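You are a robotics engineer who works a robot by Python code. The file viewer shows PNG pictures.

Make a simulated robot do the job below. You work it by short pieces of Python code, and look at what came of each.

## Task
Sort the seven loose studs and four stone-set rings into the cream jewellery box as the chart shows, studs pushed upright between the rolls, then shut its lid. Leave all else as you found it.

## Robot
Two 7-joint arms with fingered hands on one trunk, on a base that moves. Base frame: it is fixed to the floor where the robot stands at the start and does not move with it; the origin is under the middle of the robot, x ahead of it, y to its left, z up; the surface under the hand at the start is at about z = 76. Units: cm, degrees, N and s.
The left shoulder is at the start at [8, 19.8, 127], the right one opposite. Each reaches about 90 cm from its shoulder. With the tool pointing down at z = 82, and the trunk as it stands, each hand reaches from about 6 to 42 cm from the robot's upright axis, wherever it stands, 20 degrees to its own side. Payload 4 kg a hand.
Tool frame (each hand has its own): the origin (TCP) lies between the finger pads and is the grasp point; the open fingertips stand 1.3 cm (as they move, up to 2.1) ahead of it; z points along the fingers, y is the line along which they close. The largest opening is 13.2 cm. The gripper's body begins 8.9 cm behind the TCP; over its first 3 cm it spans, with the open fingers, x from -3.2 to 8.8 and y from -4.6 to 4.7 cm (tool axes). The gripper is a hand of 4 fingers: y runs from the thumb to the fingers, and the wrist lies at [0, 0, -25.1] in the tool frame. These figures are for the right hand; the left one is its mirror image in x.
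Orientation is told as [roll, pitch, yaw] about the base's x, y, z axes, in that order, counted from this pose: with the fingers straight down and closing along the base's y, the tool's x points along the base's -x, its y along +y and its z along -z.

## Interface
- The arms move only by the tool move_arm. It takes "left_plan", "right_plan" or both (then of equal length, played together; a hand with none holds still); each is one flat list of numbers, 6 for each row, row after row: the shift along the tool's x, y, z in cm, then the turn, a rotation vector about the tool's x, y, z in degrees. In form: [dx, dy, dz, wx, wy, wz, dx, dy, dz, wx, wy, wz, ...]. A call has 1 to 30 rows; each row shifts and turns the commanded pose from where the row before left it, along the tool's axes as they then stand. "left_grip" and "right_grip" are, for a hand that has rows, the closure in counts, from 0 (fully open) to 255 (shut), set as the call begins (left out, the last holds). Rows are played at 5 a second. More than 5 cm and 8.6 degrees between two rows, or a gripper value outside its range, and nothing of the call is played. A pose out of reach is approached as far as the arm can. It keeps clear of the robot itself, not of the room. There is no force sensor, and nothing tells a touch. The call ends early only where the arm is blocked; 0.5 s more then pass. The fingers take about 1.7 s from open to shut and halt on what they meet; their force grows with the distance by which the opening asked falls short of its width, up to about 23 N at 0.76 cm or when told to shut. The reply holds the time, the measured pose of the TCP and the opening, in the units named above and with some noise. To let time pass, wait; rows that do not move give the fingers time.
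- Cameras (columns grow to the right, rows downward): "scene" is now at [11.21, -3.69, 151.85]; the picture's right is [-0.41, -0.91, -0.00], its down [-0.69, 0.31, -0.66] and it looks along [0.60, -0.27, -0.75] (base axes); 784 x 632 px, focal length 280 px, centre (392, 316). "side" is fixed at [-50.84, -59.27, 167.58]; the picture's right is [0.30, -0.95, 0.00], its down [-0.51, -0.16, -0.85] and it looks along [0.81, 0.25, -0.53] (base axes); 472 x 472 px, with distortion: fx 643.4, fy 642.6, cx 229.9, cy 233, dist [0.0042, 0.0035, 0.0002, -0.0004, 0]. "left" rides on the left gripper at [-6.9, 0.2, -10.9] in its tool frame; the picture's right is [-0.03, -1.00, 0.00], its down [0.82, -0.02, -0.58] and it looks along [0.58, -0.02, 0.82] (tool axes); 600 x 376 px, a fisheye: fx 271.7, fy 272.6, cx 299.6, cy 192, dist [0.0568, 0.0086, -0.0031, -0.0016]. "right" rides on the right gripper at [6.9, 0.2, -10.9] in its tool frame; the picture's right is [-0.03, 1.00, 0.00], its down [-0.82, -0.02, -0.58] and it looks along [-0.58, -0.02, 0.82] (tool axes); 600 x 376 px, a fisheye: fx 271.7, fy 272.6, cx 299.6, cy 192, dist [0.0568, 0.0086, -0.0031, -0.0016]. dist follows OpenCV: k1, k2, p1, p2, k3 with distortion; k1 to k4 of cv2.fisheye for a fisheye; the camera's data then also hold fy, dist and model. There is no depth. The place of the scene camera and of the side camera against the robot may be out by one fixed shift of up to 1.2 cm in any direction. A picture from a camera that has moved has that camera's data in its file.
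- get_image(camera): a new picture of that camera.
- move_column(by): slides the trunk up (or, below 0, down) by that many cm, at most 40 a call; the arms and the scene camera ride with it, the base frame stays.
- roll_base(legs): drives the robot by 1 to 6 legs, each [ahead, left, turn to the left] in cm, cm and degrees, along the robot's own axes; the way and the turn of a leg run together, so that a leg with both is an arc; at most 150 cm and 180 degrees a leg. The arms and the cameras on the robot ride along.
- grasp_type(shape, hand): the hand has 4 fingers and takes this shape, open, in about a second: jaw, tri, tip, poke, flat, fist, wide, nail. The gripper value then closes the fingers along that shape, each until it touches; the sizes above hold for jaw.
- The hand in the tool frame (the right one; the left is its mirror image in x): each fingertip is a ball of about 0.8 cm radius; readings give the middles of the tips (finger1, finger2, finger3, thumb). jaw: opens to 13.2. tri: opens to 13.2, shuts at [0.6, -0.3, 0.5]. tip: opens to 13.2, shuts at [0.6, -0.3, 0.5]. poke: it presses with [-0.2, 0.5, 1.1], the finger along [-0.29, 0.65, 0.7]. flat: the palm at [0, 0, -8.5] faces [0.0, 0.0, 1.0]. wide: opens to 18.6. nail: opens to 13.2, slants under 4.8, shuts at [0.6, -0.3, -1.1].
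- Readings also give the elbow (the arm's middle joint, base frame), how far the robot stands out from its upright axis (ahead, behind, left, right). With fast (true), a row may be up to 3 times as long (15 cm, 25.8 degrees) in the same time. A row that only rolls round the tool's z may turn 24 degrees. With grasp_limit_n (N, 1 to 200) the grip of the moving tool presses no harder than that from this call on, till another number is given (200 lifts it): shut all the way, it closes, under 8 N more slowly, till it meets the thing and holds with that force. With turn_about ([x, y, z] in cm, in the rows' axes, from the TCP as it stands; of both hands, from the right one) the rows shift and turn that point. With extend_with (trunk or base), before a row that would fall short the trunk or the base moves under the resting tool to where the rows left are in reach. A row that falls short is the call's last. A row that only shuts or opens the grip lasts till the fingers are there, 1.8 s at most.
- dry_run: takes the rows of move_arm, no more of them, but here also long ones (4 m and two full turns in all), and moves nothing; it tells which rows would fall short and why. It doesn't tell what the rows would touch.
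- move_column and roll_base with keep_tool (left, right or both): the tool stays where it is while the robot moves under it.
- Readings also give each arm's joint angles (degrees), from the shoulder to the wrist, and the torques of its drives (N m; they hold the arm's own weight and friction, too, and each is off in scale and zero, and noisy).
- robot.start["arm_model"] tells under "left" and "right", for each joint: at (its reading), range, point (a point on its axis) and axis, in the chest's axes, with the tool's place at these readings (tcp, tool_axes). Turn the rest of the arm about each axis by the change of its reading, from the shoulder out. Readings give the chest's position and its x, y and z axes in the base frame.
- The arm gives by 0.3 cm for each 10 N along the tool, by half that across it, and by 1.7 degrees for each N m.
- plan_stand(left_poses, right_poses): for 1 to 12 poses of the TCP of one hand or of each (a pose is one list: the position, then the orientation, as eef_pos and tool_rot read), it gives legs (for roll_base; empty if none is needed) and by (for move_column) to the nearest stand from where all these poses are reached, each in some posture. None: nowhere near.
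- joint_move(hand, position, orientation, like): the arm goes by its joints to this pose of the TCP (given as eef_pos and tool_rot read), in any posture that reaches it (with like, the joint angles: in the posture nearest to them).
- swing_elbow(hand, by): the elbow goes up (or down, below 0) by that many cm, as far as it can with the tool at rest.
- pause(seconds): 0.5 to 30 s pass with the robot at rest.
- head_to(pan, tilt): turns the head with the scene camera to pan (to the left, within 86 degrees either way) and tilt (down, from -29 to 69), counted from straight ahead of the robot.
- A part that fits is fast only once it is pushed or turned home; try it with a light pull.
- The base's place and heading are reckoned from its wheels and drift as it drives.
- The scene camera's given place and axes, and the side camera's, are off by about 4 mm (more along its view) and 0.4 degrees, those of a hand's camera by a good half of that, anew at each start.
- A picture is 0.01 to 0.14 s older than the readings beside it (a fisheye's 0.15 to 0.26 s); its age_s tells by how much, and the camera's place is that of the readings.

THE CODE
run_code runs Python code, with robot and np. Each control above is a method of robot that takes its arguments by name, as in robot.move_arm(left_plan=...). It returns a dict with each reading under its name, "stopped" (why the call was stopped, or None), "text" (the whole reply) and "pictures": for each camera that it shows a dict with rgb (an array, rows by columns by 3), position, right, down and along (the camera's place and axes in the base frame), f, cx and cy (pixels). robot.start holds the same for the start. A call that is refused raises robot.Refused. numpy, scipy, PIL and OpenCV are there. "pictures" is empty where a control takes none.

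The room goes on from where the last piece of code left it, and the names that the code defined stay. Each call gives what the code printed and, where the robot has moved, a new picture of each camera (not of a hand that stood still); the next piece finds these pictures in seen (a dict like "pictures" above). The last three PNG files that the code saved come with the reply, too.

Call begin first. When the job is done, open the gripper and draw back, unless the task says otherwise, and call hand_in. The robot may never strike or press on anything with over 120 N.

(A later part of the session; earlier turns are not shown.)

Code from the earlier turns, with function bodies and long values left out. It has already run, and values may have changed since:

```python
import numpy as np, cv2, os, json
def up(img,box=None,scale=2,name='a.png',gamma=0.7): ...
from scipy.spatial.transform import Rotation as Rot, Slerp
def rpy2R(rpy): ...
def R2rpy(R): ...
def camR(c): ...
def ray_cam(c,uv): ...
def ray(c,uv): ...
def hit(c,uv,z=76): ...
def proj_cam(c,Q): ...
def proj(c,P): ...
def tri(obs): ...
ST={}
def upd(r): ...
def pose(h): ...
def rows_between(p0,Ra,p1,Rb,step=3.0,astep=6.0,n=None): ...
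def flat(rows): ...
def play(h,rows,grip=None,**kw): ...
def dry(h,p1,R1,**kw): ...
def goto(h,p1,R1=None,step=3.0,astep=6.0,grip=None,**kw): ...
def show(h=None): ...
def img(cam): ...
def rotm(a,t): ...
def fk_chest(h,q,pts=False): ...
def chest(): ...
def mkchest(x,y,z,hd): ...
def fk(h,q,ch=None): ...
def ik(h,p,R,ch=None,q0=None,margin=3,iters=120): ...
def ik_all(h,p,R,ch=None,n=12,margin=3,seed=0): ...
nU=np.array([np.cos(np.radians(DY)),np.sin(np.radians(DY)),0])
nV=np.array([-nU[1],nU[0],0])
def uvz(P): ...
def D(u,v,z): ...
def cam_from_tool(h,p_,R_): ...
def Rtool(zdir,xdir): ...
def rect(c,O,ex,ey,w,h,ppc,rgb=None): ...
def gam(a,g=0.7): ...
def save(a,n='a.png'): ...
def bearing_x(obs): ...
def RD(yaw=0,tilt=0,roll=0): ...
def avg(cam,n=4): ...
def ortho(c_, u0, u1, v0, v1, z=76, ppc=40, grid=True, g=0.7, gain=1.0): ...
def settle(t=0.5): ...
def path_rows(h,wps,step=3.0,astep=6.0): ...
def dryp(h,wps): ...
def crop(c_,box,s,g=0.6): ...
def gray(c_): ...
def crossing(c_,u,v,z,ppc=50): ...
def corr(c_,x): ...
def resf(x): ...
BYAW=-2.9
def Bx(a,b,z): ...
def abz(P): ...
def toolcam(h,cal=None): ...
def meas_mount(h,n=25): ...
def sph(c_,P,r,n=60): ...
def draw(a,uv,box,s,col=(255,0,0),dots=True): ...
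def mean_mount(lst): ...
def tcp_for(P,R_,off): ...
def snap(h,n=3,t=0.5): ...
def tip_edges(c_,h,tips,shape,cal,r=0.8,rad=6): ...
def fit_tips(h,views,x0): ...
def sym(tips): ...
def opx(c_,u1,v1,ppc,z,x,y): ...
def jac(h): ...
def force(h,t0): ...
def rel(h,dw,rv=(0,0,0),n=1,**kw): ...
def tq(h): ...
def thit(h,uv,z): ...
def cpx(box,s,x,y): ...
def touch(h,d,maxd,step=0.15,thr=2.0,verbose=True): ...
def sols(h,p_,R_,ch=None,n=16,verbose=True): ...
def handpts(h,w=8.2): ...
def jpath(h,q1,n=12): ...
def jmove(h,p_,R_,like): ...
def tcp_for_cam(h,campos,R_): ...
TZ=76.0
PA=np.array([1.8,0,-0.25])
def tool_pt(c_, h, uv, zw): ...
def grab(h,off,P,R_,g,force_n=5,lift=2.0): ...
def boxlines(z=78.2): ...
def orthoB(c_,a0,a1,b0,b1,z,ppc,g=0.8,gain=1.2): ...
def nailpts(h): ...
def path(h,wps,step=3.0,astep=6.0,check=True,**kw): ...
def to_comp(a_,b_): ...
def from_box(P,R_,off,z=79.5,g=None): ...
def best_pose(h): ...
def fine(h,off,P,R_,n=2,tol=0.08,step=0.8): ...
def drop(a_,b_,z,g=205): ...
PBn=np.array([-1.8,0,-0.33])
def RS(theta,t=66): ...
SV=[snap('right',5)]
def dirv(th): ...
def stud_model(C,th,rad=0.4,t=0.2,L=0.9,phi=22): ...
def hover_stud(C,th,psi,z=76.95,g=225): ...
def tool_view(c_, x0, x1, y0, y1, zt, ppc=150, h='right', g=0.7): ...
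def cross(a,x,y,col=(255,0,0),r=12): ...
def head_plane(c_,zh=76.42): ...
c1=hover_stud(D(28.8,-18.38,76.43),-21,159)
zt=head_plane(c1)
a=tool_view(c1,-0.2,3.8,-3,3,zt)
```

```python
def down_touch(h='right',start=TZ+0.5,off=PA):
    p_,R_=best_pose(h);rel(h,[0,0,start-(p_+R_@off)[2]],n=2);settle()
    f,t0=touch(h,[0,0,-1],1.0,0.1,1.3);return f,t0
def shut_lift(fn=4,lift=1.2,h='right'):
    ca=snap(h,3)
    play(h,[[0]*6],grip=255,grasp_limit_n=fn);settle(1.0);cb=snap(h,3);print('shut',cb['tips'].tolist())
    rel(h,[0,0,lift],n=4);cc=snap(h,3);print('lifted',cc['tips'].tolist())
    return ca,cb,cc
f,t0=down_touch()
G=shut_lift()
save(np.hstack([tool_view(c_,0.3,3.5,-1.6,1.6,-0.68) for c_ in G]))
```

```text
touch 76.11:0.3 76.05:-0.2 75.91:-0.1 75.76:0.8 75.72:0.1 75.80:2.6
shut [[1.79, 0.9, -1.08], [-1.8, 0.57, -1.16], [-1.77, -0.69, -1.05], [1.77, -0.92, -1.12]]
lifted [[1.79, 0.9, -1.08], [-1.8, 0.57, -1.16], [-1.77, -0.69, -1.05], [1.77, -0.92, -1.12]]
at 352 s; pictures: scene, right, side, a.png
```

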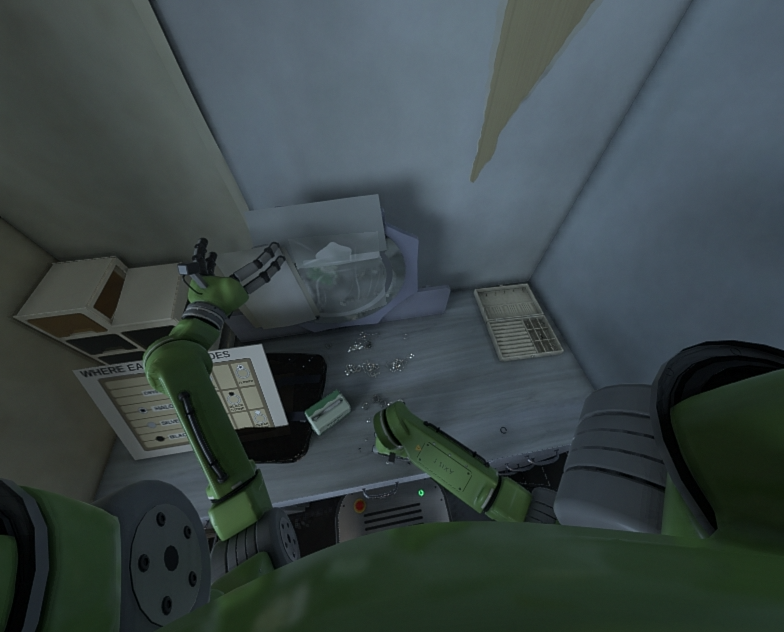

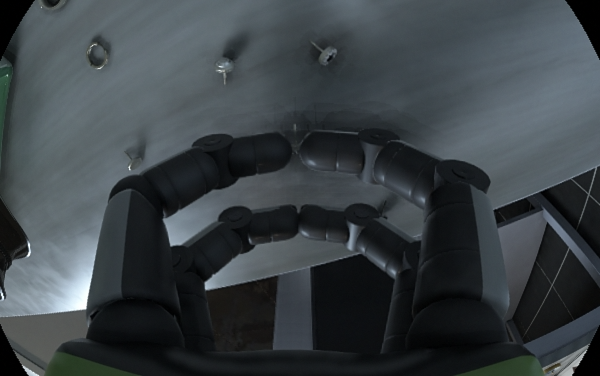

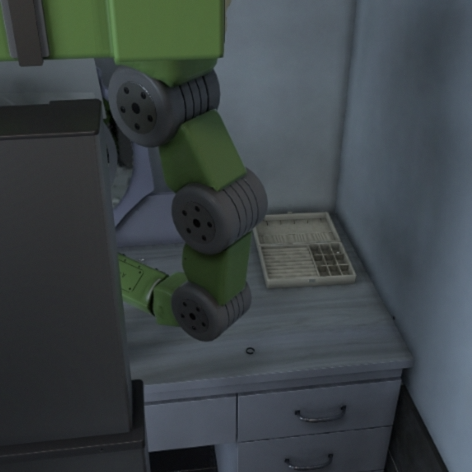

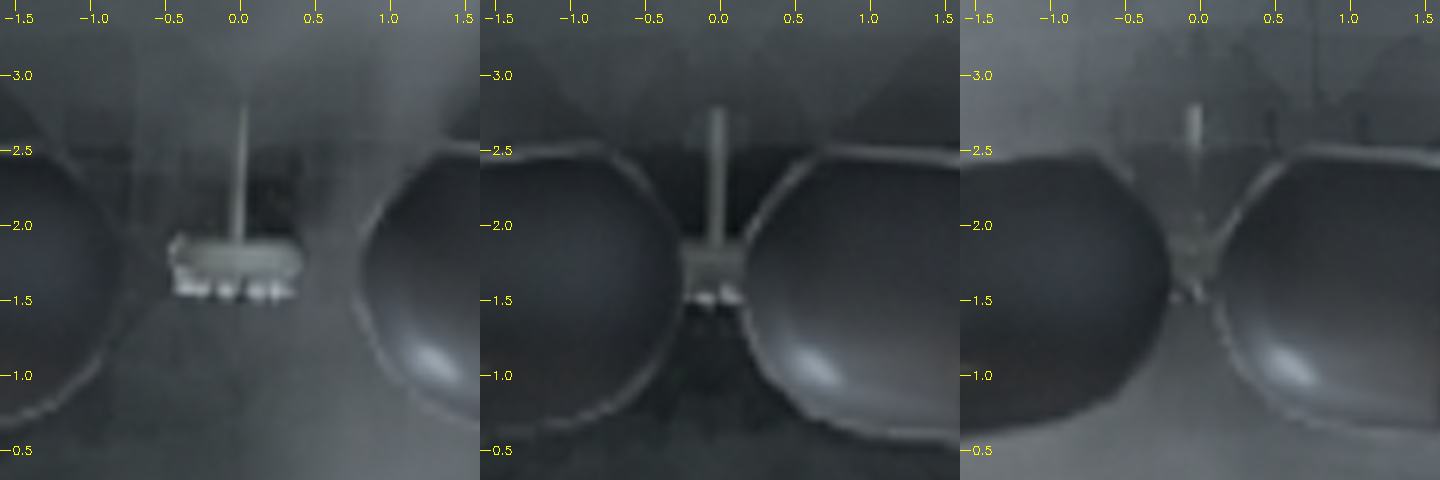

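```python
SPOT=D(47,-46,0);TH=-60
def carry_set(psi=120):
    p0,R0_=pose('right');R_=RD(psi)
    Rm=Rot.from_matrix(R0_.T@R_).as_rotvec()
    path('right',[(np.r_[p0[:2],79.5],None),(D(37,-28,80),R0_@Rot.from_rotvec(Rm/2).as_matrix()),(tcp_for(SPOT+[0,0,79],R_,PA),R_),(tcp_for(SPOT+[0,0,77],R_,PA),R_)],step=2.2)
    settle();ca=snap('right',2);print(ca['tips'].tolist())
    f,t0=down_touch()
    play('right',[[0]*6],grip=225);settle(1.0);cb=snap('right',3)
    rel('right',[0,0,1.5],n=3);cc=snap('right',4)
    return ca,cb,cc
G=carry_set()
save(np.hstack([tool_view(c_,0.3,3.5,-1.6,1.6,z_) for c_,z_ in zip(G,(-0.68,-0.68,head_plane(G[2])))]));show('right')
```

```text
[[1.84, 0.82, -1.09], [-1.8, 0.57, -1.16], [-1.77, -0.69, -1.05], [1.77, -0.92, -1.12]]
touch 76.02:-0.3 75.87:0.6 75.82:2.6
right [60.48, -20.84, 77.44] [0.1, 0.2, 144.8] w 1.45 q [15.8, -9.1, 27.2, 72.0, 144.5, 109.6, -81.3] elb [30.47, -25.67, 105.84]
at 367 s; pictures: scene, right, side, a.png
```

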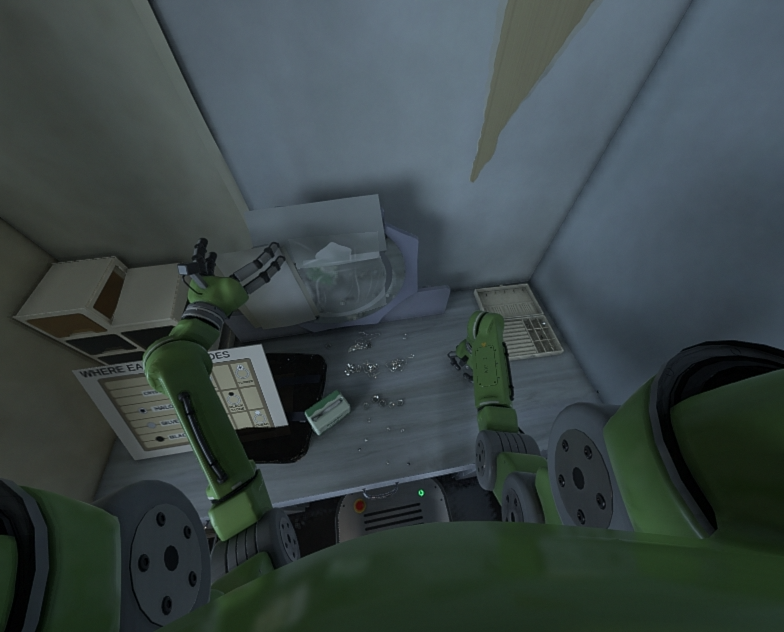

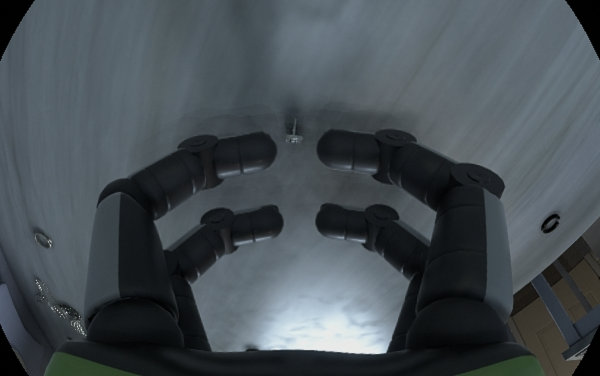

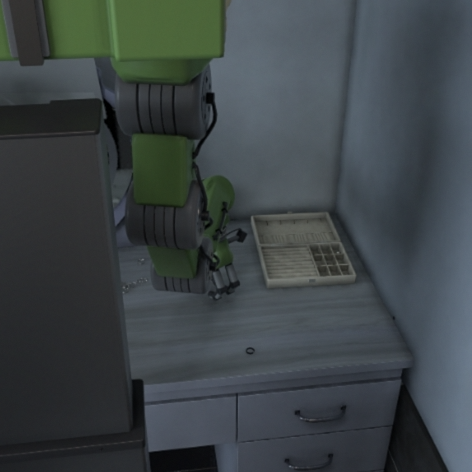

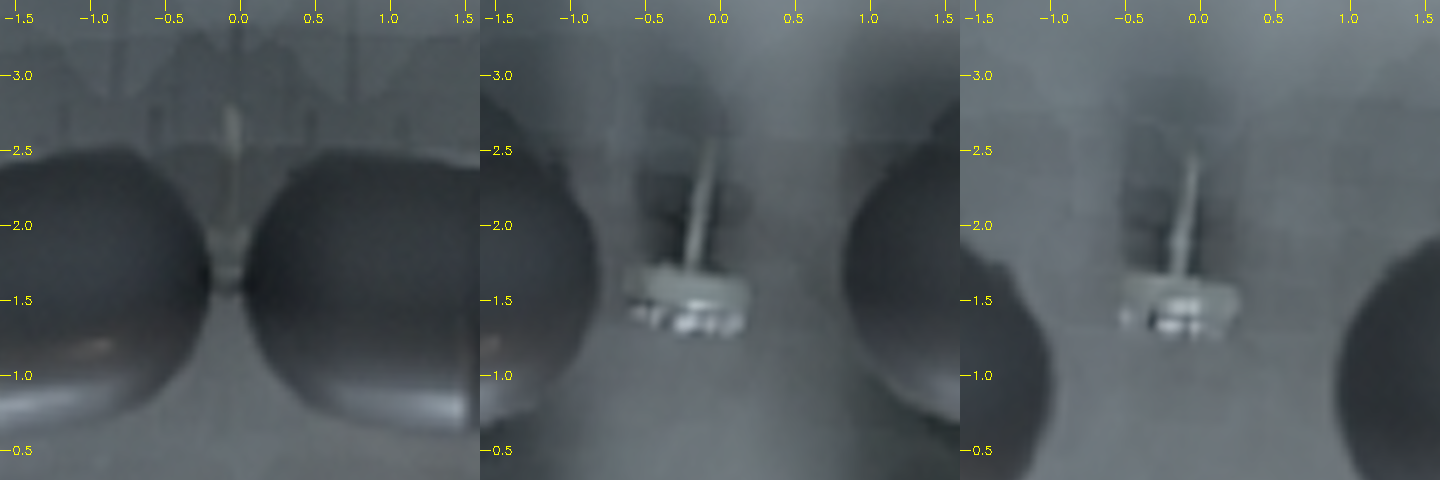

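```python
def w_of(c_,pt):
    p_=0.5*(c_['tp']+c_['position']-c_['tR']@toolcam('right')['position']);return p_+c_['tR']@np.array(pt)
def tool_view_x(c_,z0,z1,y0,y1,xt,ppc=150,h='right',g=0.7):
    tc=toolcam(h);a=gam(rect(tc,np.array([xt,y0,z1]),np.array([0,1.,0]),np.array([0,0,-1.]),y1-y0,z1-z0,ppc,rgb=c_['rgb']),g).copy()
    for x in np.arange(np.ceil(z0*2)/2,z1,0.5):
        y=int((z1-x)*ppc);cv2.line(a,(0,y),(10,y),(255,255,0),1);cv2.putText(a,'%.1f'%x,(12,y+4),0,0.4,(255,255,0),1)
    for v in np.arange(np.ceil(y0*2)/2,y1,0.5):
        x=int((v-y0)*ppc);cv2.line(a,(x,0),(x,10),(255,255,0),1);cv2.putText(a,'%.1f'%v,(x-12,22),0,0.4,(255,255,0),1)
    return a
def mark_x(a,z1,y0,ppc,z,y,col=(255,0,0)): cross(a,(y-y0)*ppc,(z1-z)*ppc,col)
C=w_of(G[2],[1.53,-0.13,head_plane(G[2])]);th=-66;print(uvz(C))
def tilt_hover(C,th,t=68,dz=1.2,g=231):
    R_=RS(th,t);p0=pose('right')[0]
    path('right',[(np.r_[p0[:2],82],None),(tcp_for(C+[0,0,6],R_,PBn),R_),(tcp_for(C+[0,0,dz+1],R_,PBn),R_)],step=2,astep=5,grip=g)
    fine('right',PBn,C+[0,0,dz],R_);return snap('right',4)
c1=tilt_hover(C,th);show('right')
a=ortho(c1,44.5,49,-48.5,-43.5,C[2],150);U=uvz(C);cross(a,(-43.5-U[1])*150,(49-U[0])*150);save(a)
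```

```text
[ 46.88 -45.77  76.43]
right [62.57, -22.14, 79.16] [0.3, 67.7, 139.1] w 1.39 q [-18.8, -8.5, 10.5, 64.7, 81.7, 91.3, -7.2] elb [25.1, -25.28, 104.52]
at 373 s; pictures: scene, right, left, side, a.png
```

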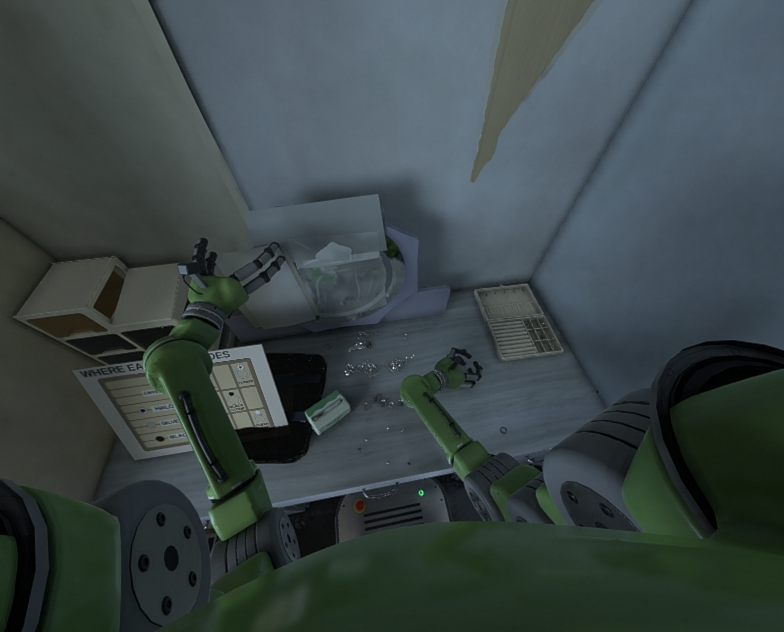

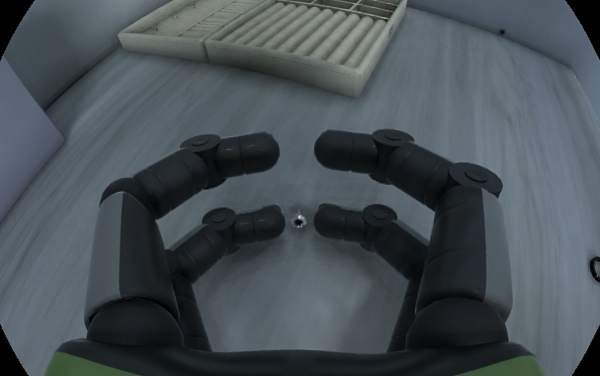

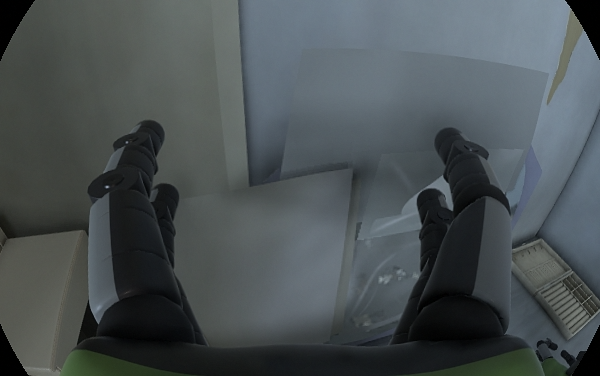

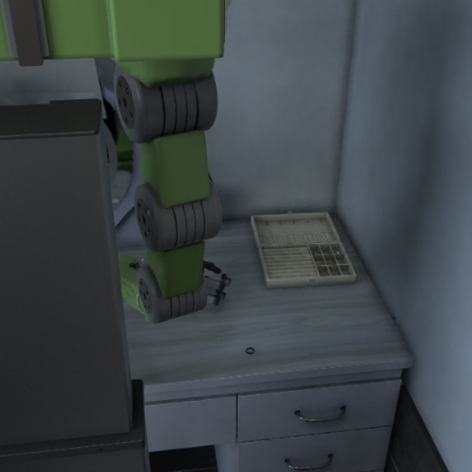

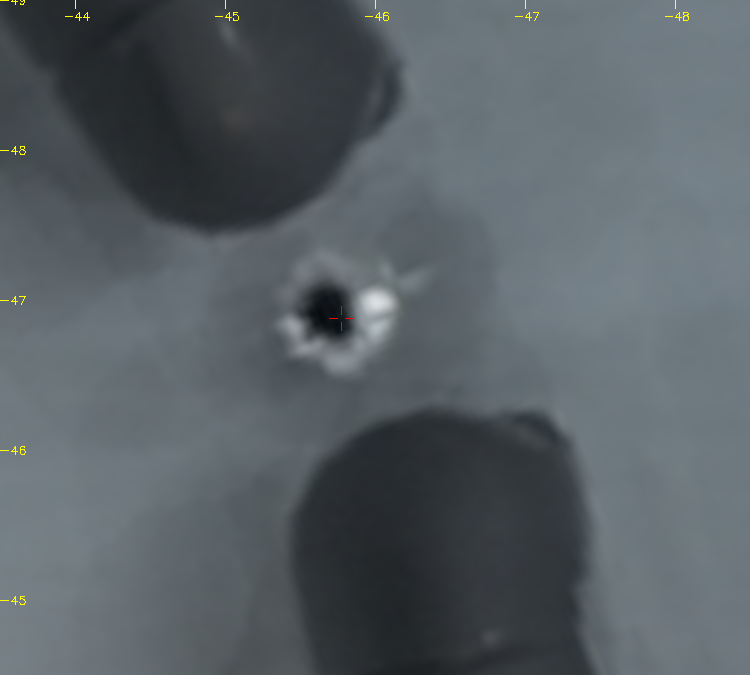

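```python
rel('right',[0,0,-0.5],n=2);settle()
f,t0=touch('right',[0,0,-1],1.0,0.1,1.3);print(force('right',t0),tq('right')-t0)
c2=snap('right',5);print(uvz(w_of(c2,PBn)))
def bview(c_,xt=-1.87,ppc=170):
    a=tool_view_x(c_,-2.0,1.5,-1.5,1.5,xt,ppc);mark_x(a,1.5,-1.5,ppc,-0.33,0);return a
save(bview(c2,ppc=220))
```

```text
touch 78.32:1.6
[-1.74  0.69  1.59] [ 0.18  0.56  0.01 -0.71  0.04 -0.04 -0.04]
[ 46.95 -45.72  76.73]
at 377 s; pictures: scene, right, left, side, a.png
```

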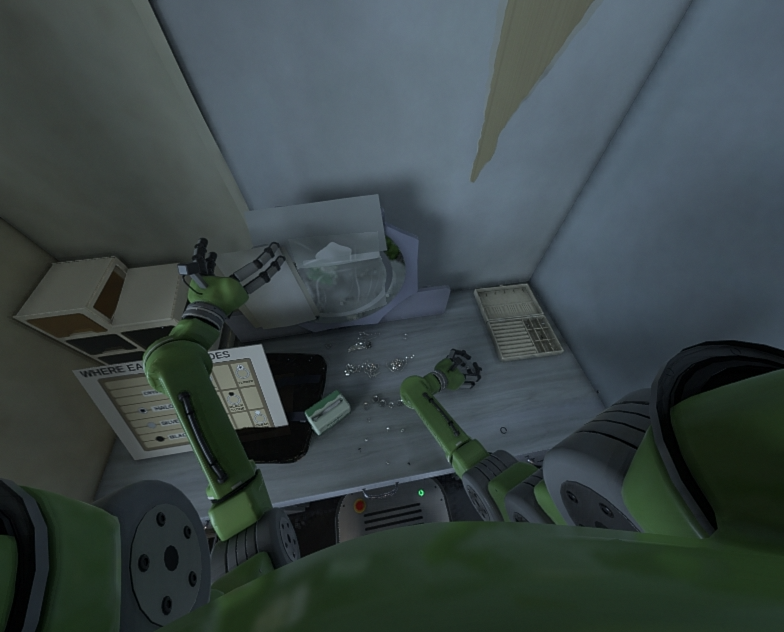

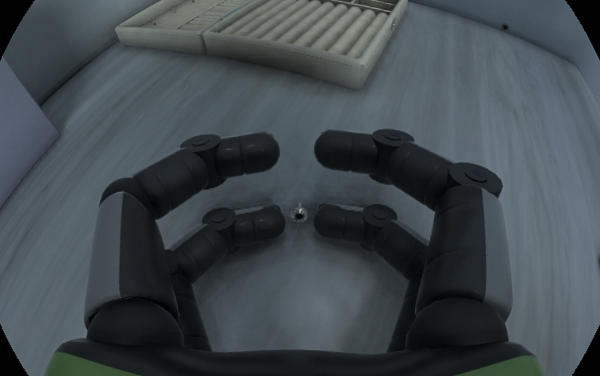

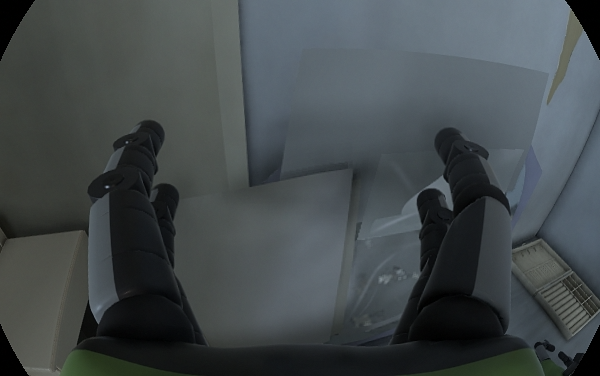

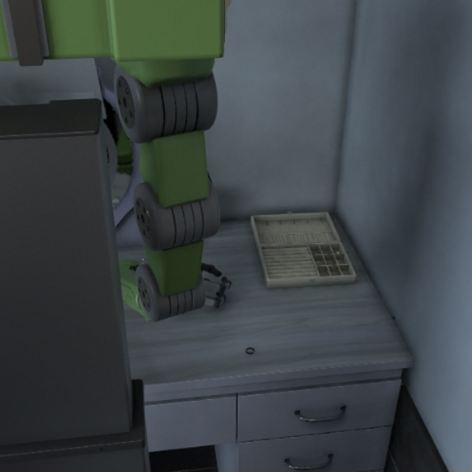

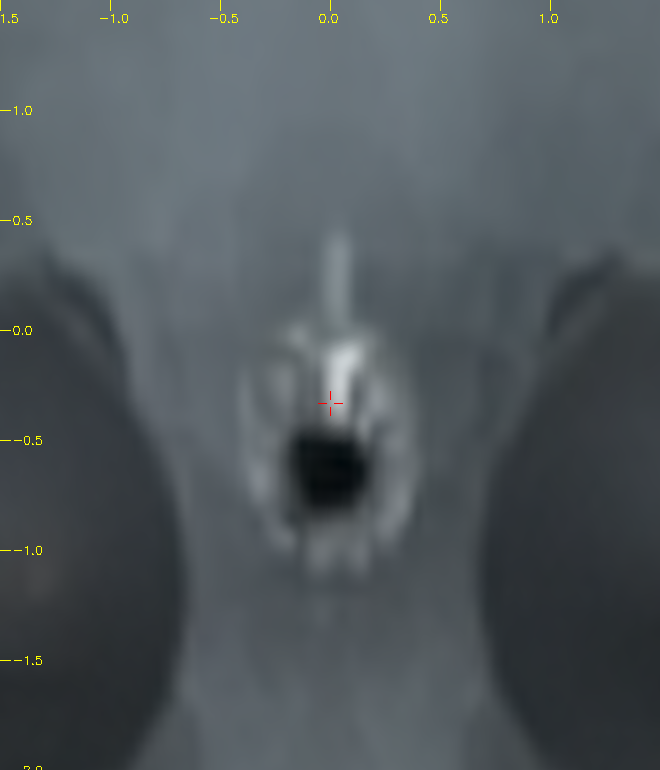

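```python
for i in range(4):
    rel('right',[0,0,-0.1]);settle();F=force('right',t0);p_,R_=best_pose('right')
    print((p_+R_@PBn)[2].round(2),F,tq('right')-t0,ST['right_fingertips'][1:3])
    if F[2]>3.5: break
c2=snap('right',5);print(uvz(w_of(c2,PBn)))
save(bview(c2,ppc=220))
```

```text
76.8 [-1.33  0.49  1.42] [ 0.05  0.6  -0.29 -0.58  0.02 -0.04 -0.05] [[-1.79, 1.39, -1.14], [-1.84, -1.44, -1.13]]
76.7 [ 0.07 -0.09 -0.18] [ 0.11  0.    0.18  0.2   0.08  0.01 -0.06] [[-1.79, 1.39, -1.14], [-1.84, -1.44, -1.13]]
76.66 [-1.26  0.26  1.21] [ 0.04  0.61 -0.01 -0.47  0.04 -0.06  0.  ] [[-1.79, 1.39, -1.14], [-1.84, -1.44, -1.13]]
76.49 [-1.69  1.01  3.78] [ 0.25 -0.28 -1.35 -1.11  0.45 -0.02  0.02] [[-1.79, 1.39, -1.14], [-1.84, -1.44, -1.13]]
[ 47.02 -45.65  76.49]
at 381 s; pictures: scene, right, side, a.png
```

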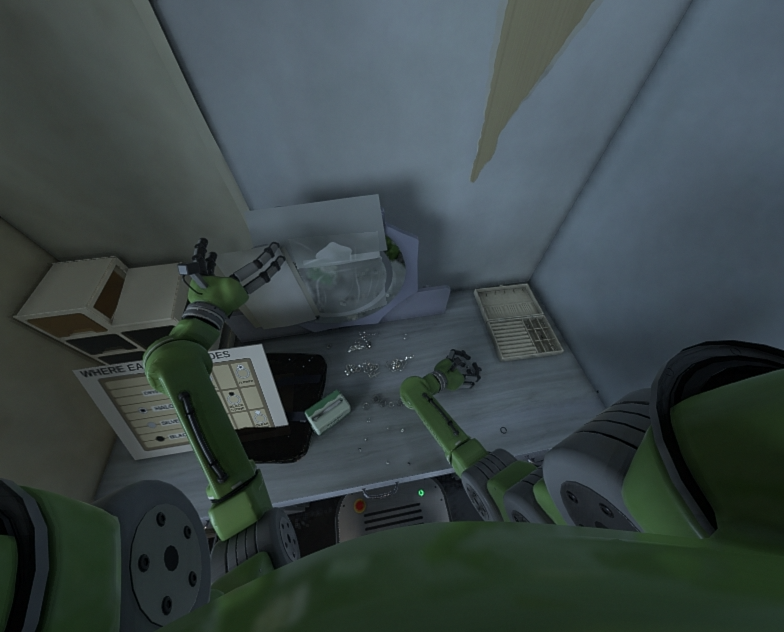

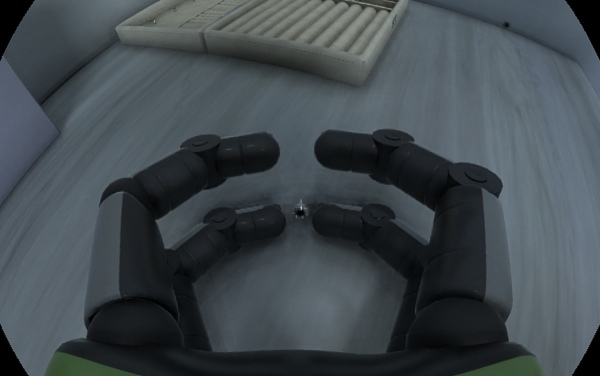

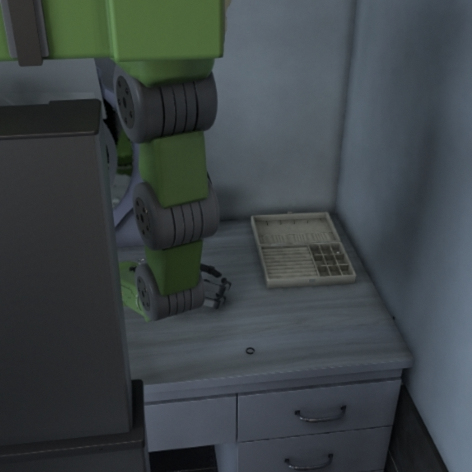

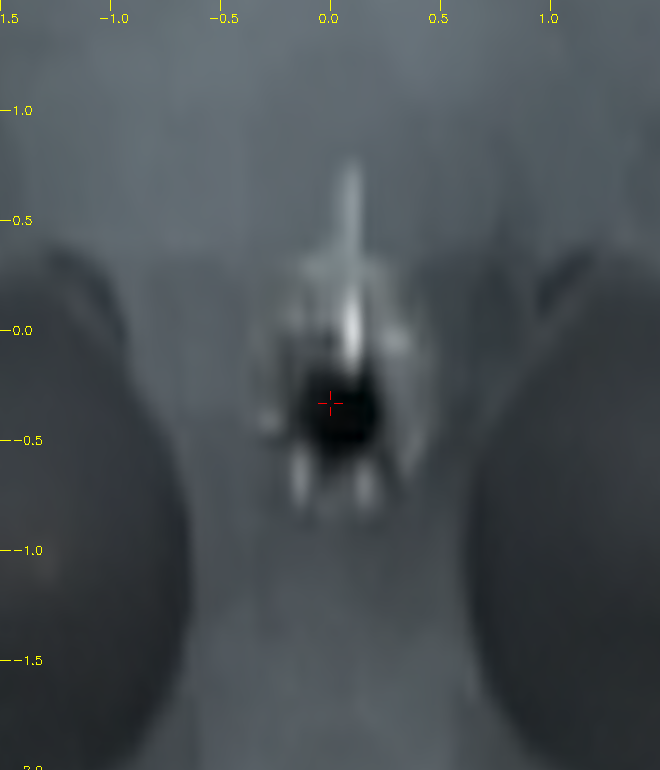

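```python
Rn=pose('right')[1]
rel('right',[0,0,0.15]);rel('right',0.15*dirv(th)+0.06*Rn[:,1]);settle();rel('right',[0,0,-0.08]);settle()
print(force('right',t0),tq('right')-t0)
c3=snap('right',5);print(uvz(w_of(c3,PBn)))
save(bview(c3,ppc=220))
```

```text
[-0.09 -0.18  0.17] [-0.05  0.33  0.16 -0.12  0.05  0.01 -0.02]
[ 47.05 -45.89  76.61]
at 385 s; pictures: scene, side, a.png
```

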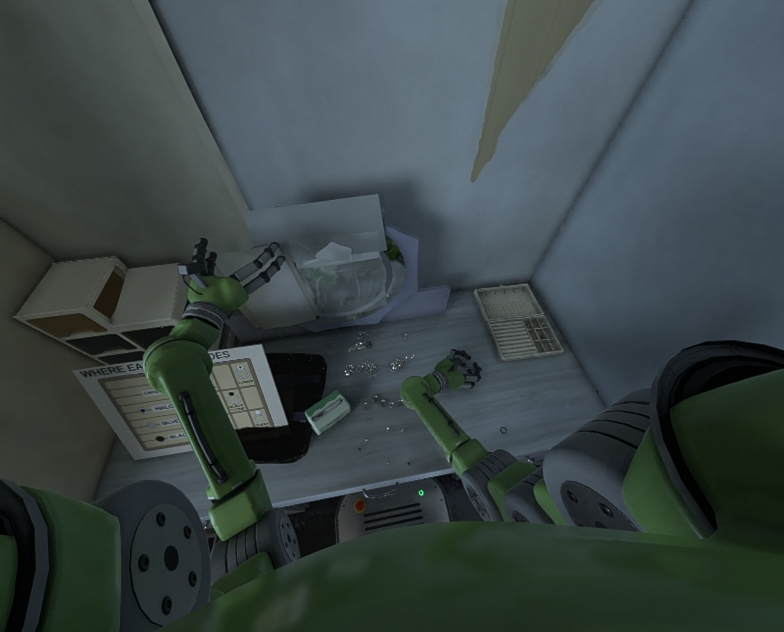

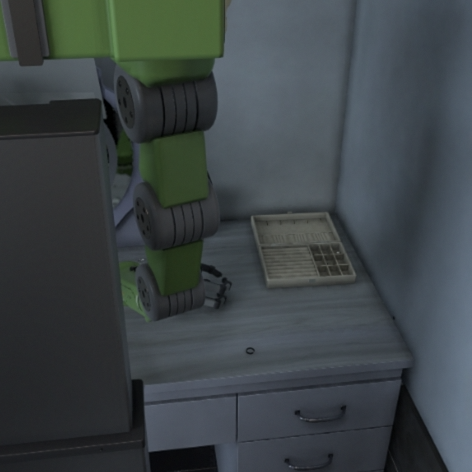

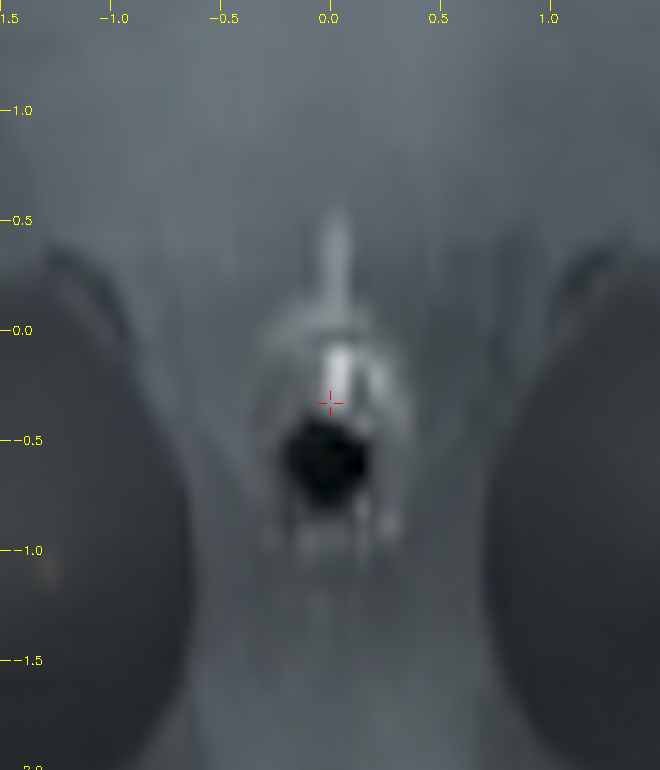

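```python
rel('right',[0,0,-0.07]);settle()
G=shut_lift(4,1.5)
save(np.hstack([bview(c_,ppc=165) for c_ in G]))
```

```text
shut [[1.76, 0.6, -1.21], [-1.83, 0.97, -0.97], [-1.81, -0.98, -0.96], [1.76, -0.64, -1.21]]
lifted [[1.76, 0.6, -1.21], [-1.83, 0.97, -0.97], [-1.81, -0.98, -0.96], [1.76, -0.64, -1.21]]
at 390 s; pictures: scene, right, side, a.png
```

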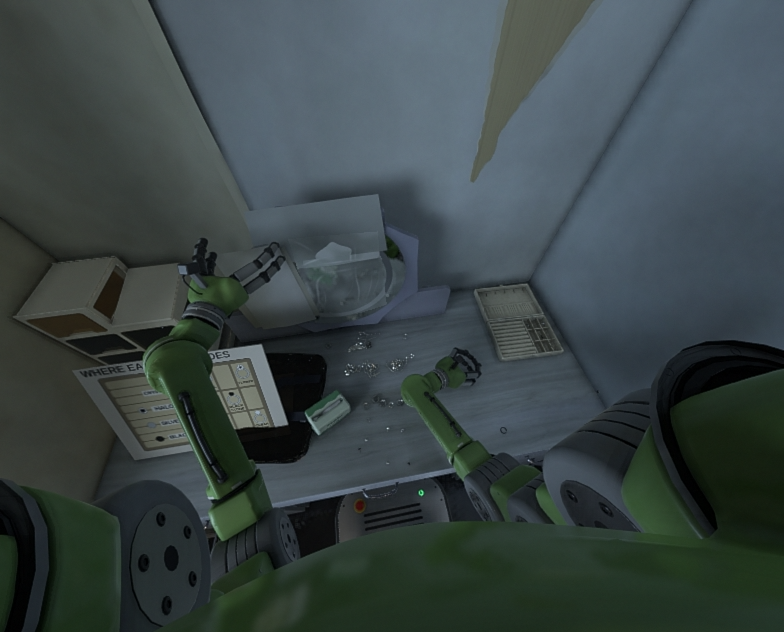

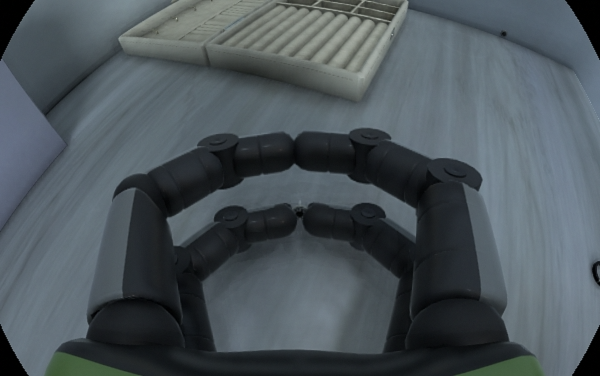

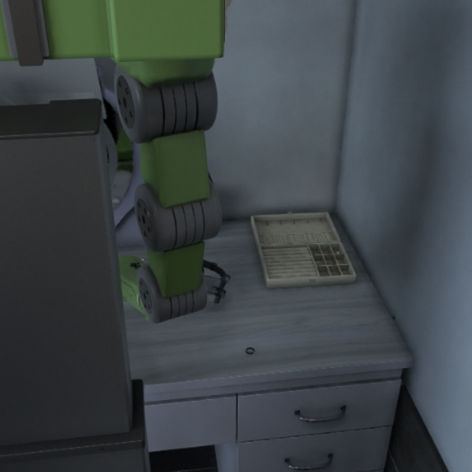

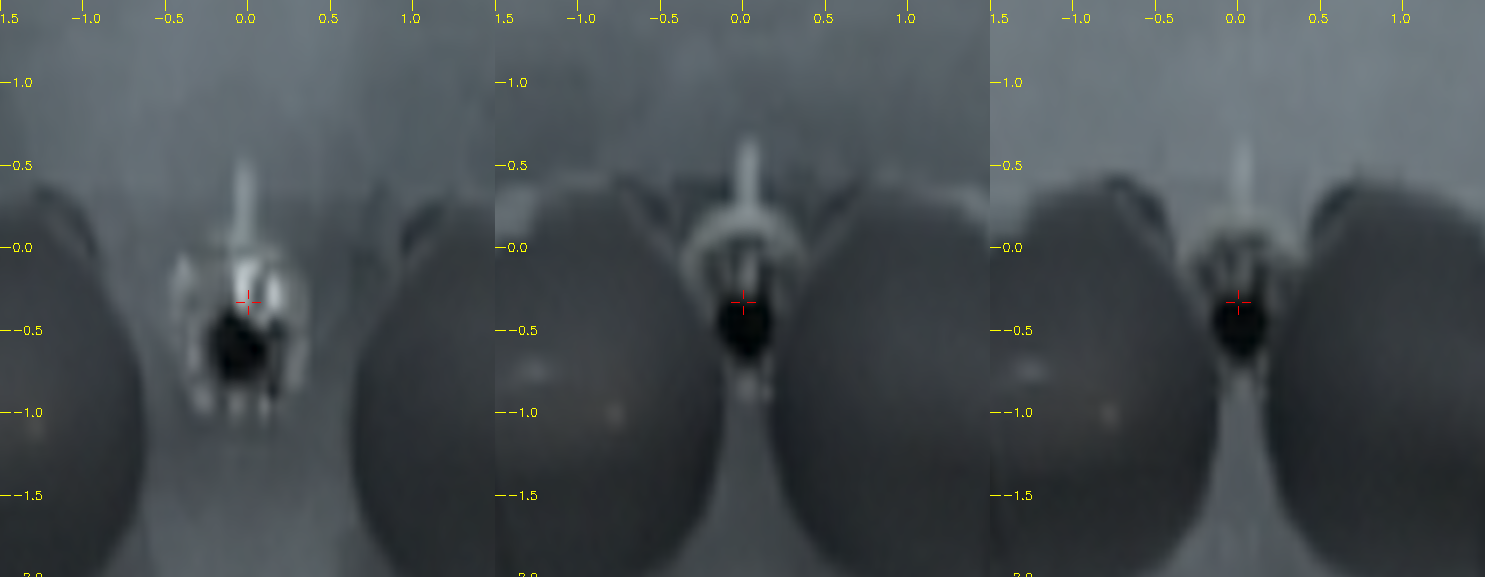

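```python
PT=np.array([-1.85,0.03,0.68]);PITCH=1.533
def slot_a(k): return (4.5-k)*PITCH
def to_slot(a_,b_,R_,z=79.4):
    p0,R0_=pose('right')
    path('right',[(p0+[0,0,4],None),(D(48,-50,84),RD(100,-15)),(D(48,-55,84),RD(40,0)),(tcp_for(Bx(a_,b_,82.5),R_,PT),R_),(tcp_for(Bx(a_,b_,z+0.7),R_,PT),R_)],step=2,astep=5)
    print(abz(fine('right',PT,Bx(a_,b_,z),R_)));return snap('right',5)
RI=RD(BYAW)
c1=to_slot(slot_a(4),13.1,RI);show('right');print(c1['tips'].tolist())
def slotlines(z=77.76): return np.array([Bx(slot_a(k),b_,z) for k in range(1,9) for b_ in np.arange(4.5,16,0.5)])
box=(180,60,420,270);a=crop(c1,box,4,0.8);draw(a,proj(c1,slotlines()),box,4);draw(a,proj(toolcam('right'),PT),box,4,(0,255,0))
save(np.hstack([a,cv2.copyMakeBorder(bview(c1,ppc=200),0,140,0,0,0)]))
```

```text
[ 0.76 13.16 79.49]
right [73.91, -32.88, 80.17] [0.2, 0.2, 22.3] w 0.01 q [32.1, 25.4, 9.4, 52.4, 146.7, 105.7, 26.9] elb [43.64, -28.99, 110.49]
[[1.76, 0.6, -1.21], [-1.83, 0.97, -0.97], [-1.81, -0.98, -0.96], [1.76, -0.64, -1.21]]
at 402 s; pictures: scene, right, left, side, a.png
```

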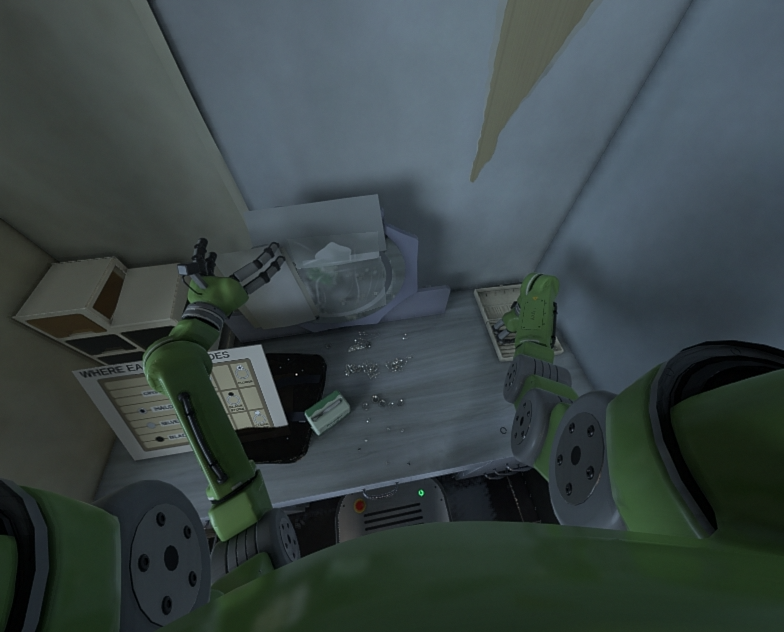

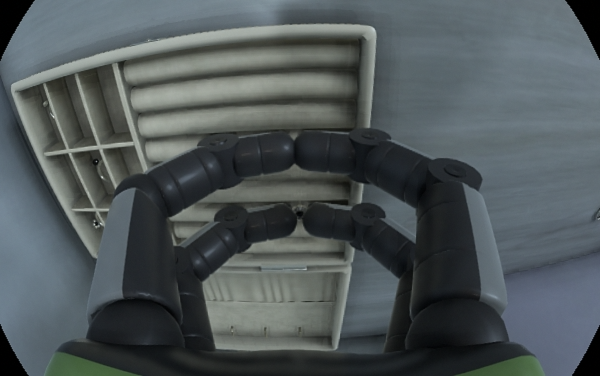

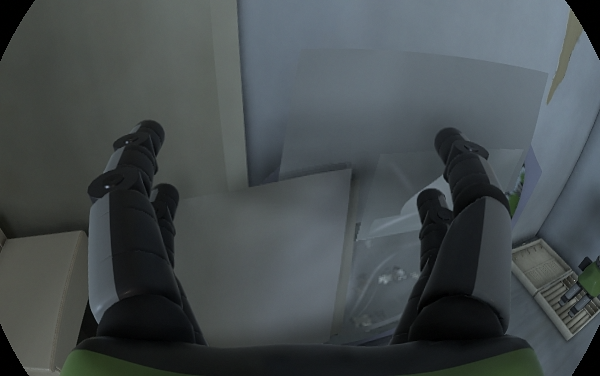

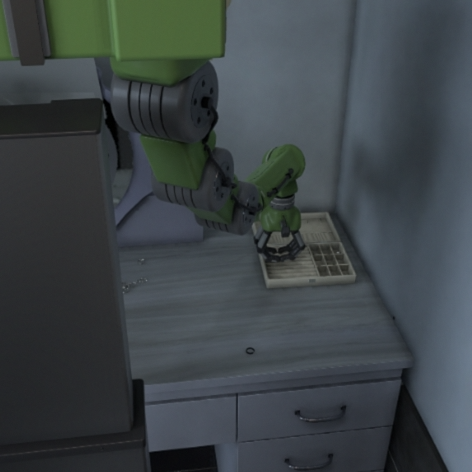

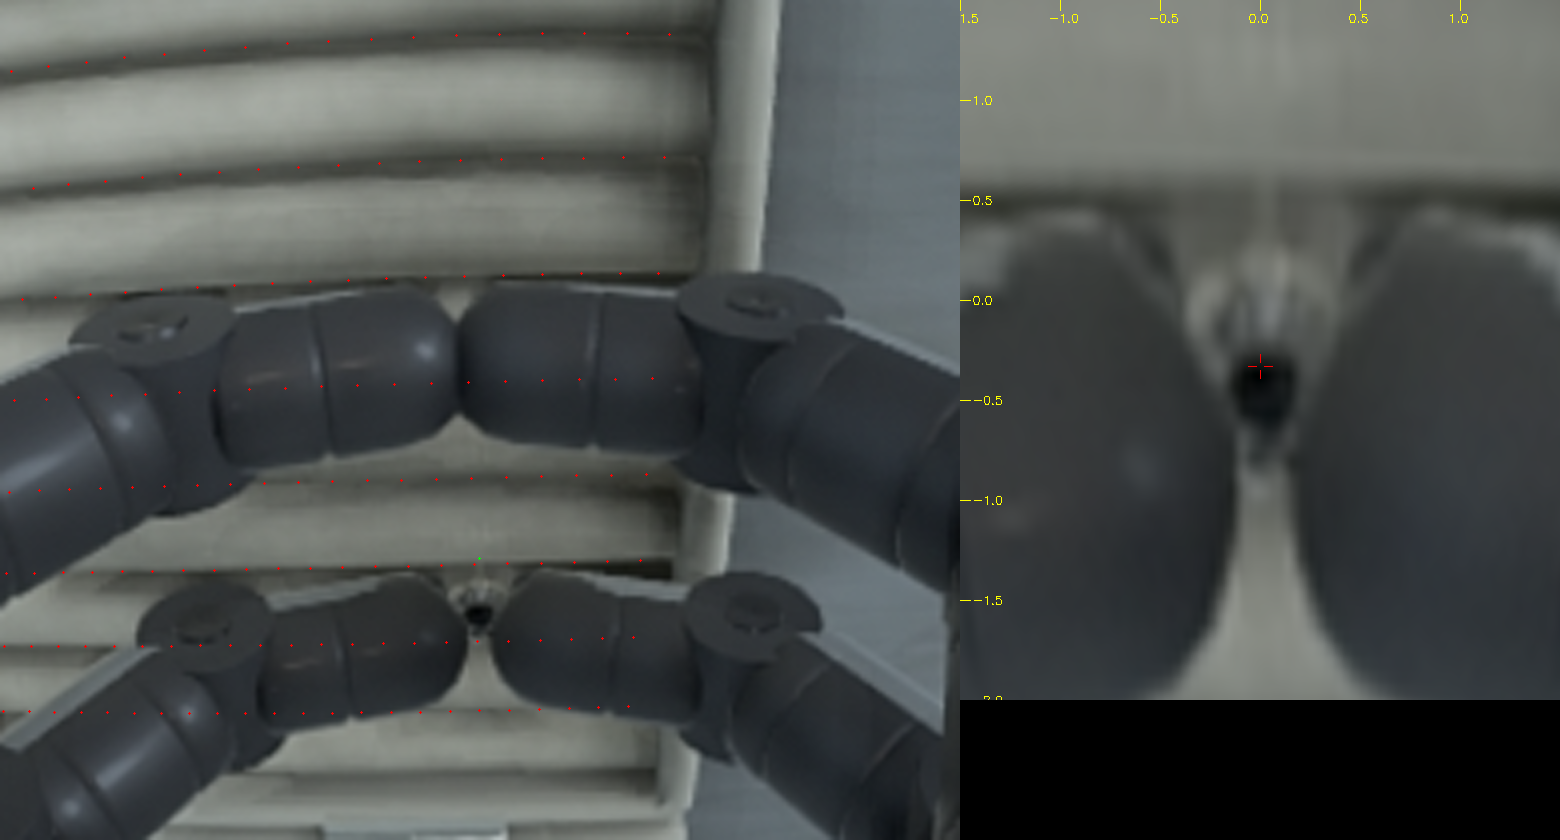

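```python
print(abz(fine('right',PT,Bx(slot_a(4),13.0,78.45),RI)))
rel('right',[0,0,-0.12]);settle();t0=tq('right');IM=[snap('right',3)]
for i in range(9):
    rel('right',[0,0,-0.12]);settle();F=force('right',t0);c_=snap('right',2);IM.append(c_)
    print(i,abz(w_of(c_,PT)),F,(tq('right')-t0)[1:4],c_['tips'][1:3,1:].ravel())
    if F[2]>3: break
sel=[IM[k] for k in np.unique(np.linspace(0,len(IM)-1,6).round().astype(int))]
save(np.hstack([tool_view_x(c_,-1.5,1.8,-0.85,0.85,-1.87,150) for c_ in sel]))
```

```text
[ 0.82 13.05 78.36]
0 [ 0.79 13.02 78.2 ] [-0.07  0.25  0.  ] [ 0.08 -0.04  0.1 ] [ 0.97 -0.97 -0.98 -0.96]
1 [ 0.82 12.83 77.99] [-0.11  0.09  0.09] [ 0.08 -0.04  0.25] [ 0.97 -0.97 -0.98 -0.96]
2 [ 0.73 13.04 77.92] [-0.11 -0.12 -0.18] [-0.02 -0.14  0.23] [ 0.97 -0.97 -0.98 -0.96]
3 [ 0.82 12.88 77.77] [ 0.11  0.1  -0.31] [-0.05 -0.16  0.31] [ 0.97 -0.97 -0.98 -0.96]
4 [ 0.81 12.92 77.64] [-0.18  0.04  0.12] [-0.05 -0.1   0.16] [ 0.97 -0.97 -0.98 -0.96]
5 [ 0.58 12.87 77.59] [-0.1  -0.07  0.28] [ 0.06 -0.23  0.22] [ 0.97 -0.97 -0.98 -0.96]
6 [ 0.75 13.01 77.43] [-0.23  0.03 -0.01] [ 0.13 -0.12  0.39] [ 0.97 -0.97 -0.98 -0.96]
7 [ 0.69 13.   77.33] [-0.48 -0.08  0.23] [0.19 0.06 0.1 ] [ 0.97 -0.97 -0.98 -0.96]
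8 [ 0.73 13.04 77.09] [-0.14  0.14 -0.11] [0.33 0.04 0.14] [ 0.97 -0.97 -0.98 -0.96]
at 419 s; pictures: scene, right, side, a.png
```

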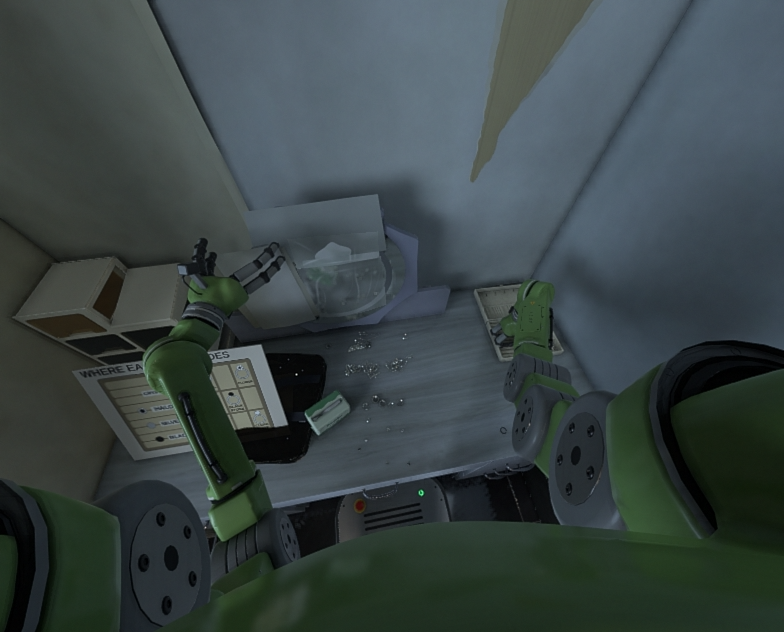

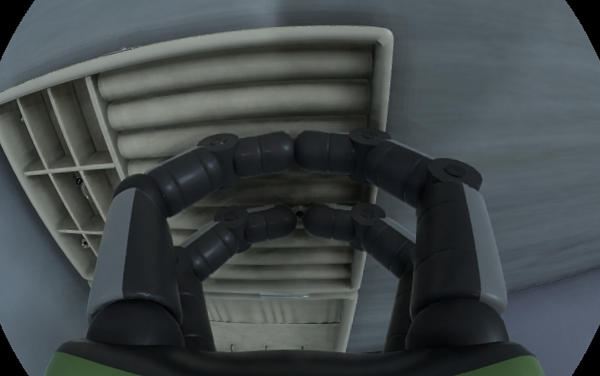

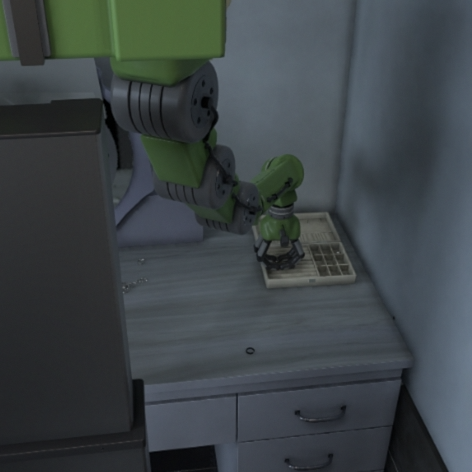

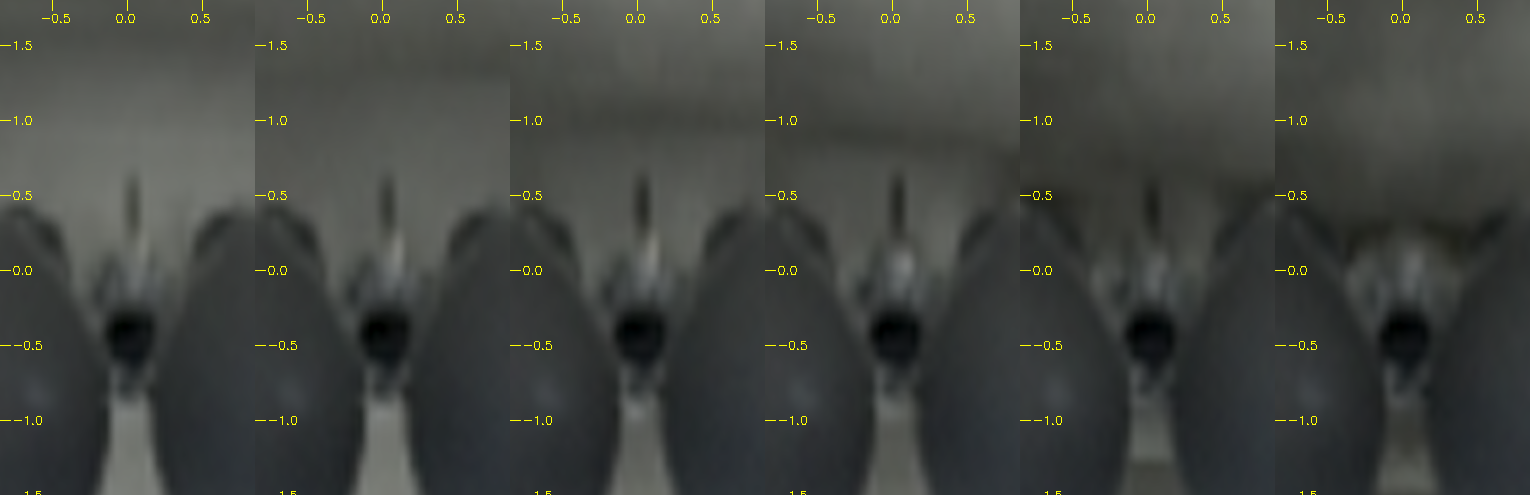

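```python
IM=[]
for i in range(8):
    rel('right',[0,0,-0.1]);settle();F=force('right',t0);c_=snap('right',2);IM.append(c_)
    print(i,abz(w_of(c_,PT)),F,(tq('right')-t0)[1:4],c_['tips'][1:3,1:].ravel())
    if F[2]>2.5: break
save(np.hstack([tool_view_x(c_,-1.5,1.8,-0.85,0.85,-1.87,150,g=0.5) for c_ in IM[-6:]]))
```

```text
0 [ 0.72 13.03 77.11] [-0.98  1.03  3.2 ] [-0.94 -1.32 -0.76] [ 0.97 -0.97 -0.98 -0.96]
at 421 s; pictures: scene, side, a.png
```

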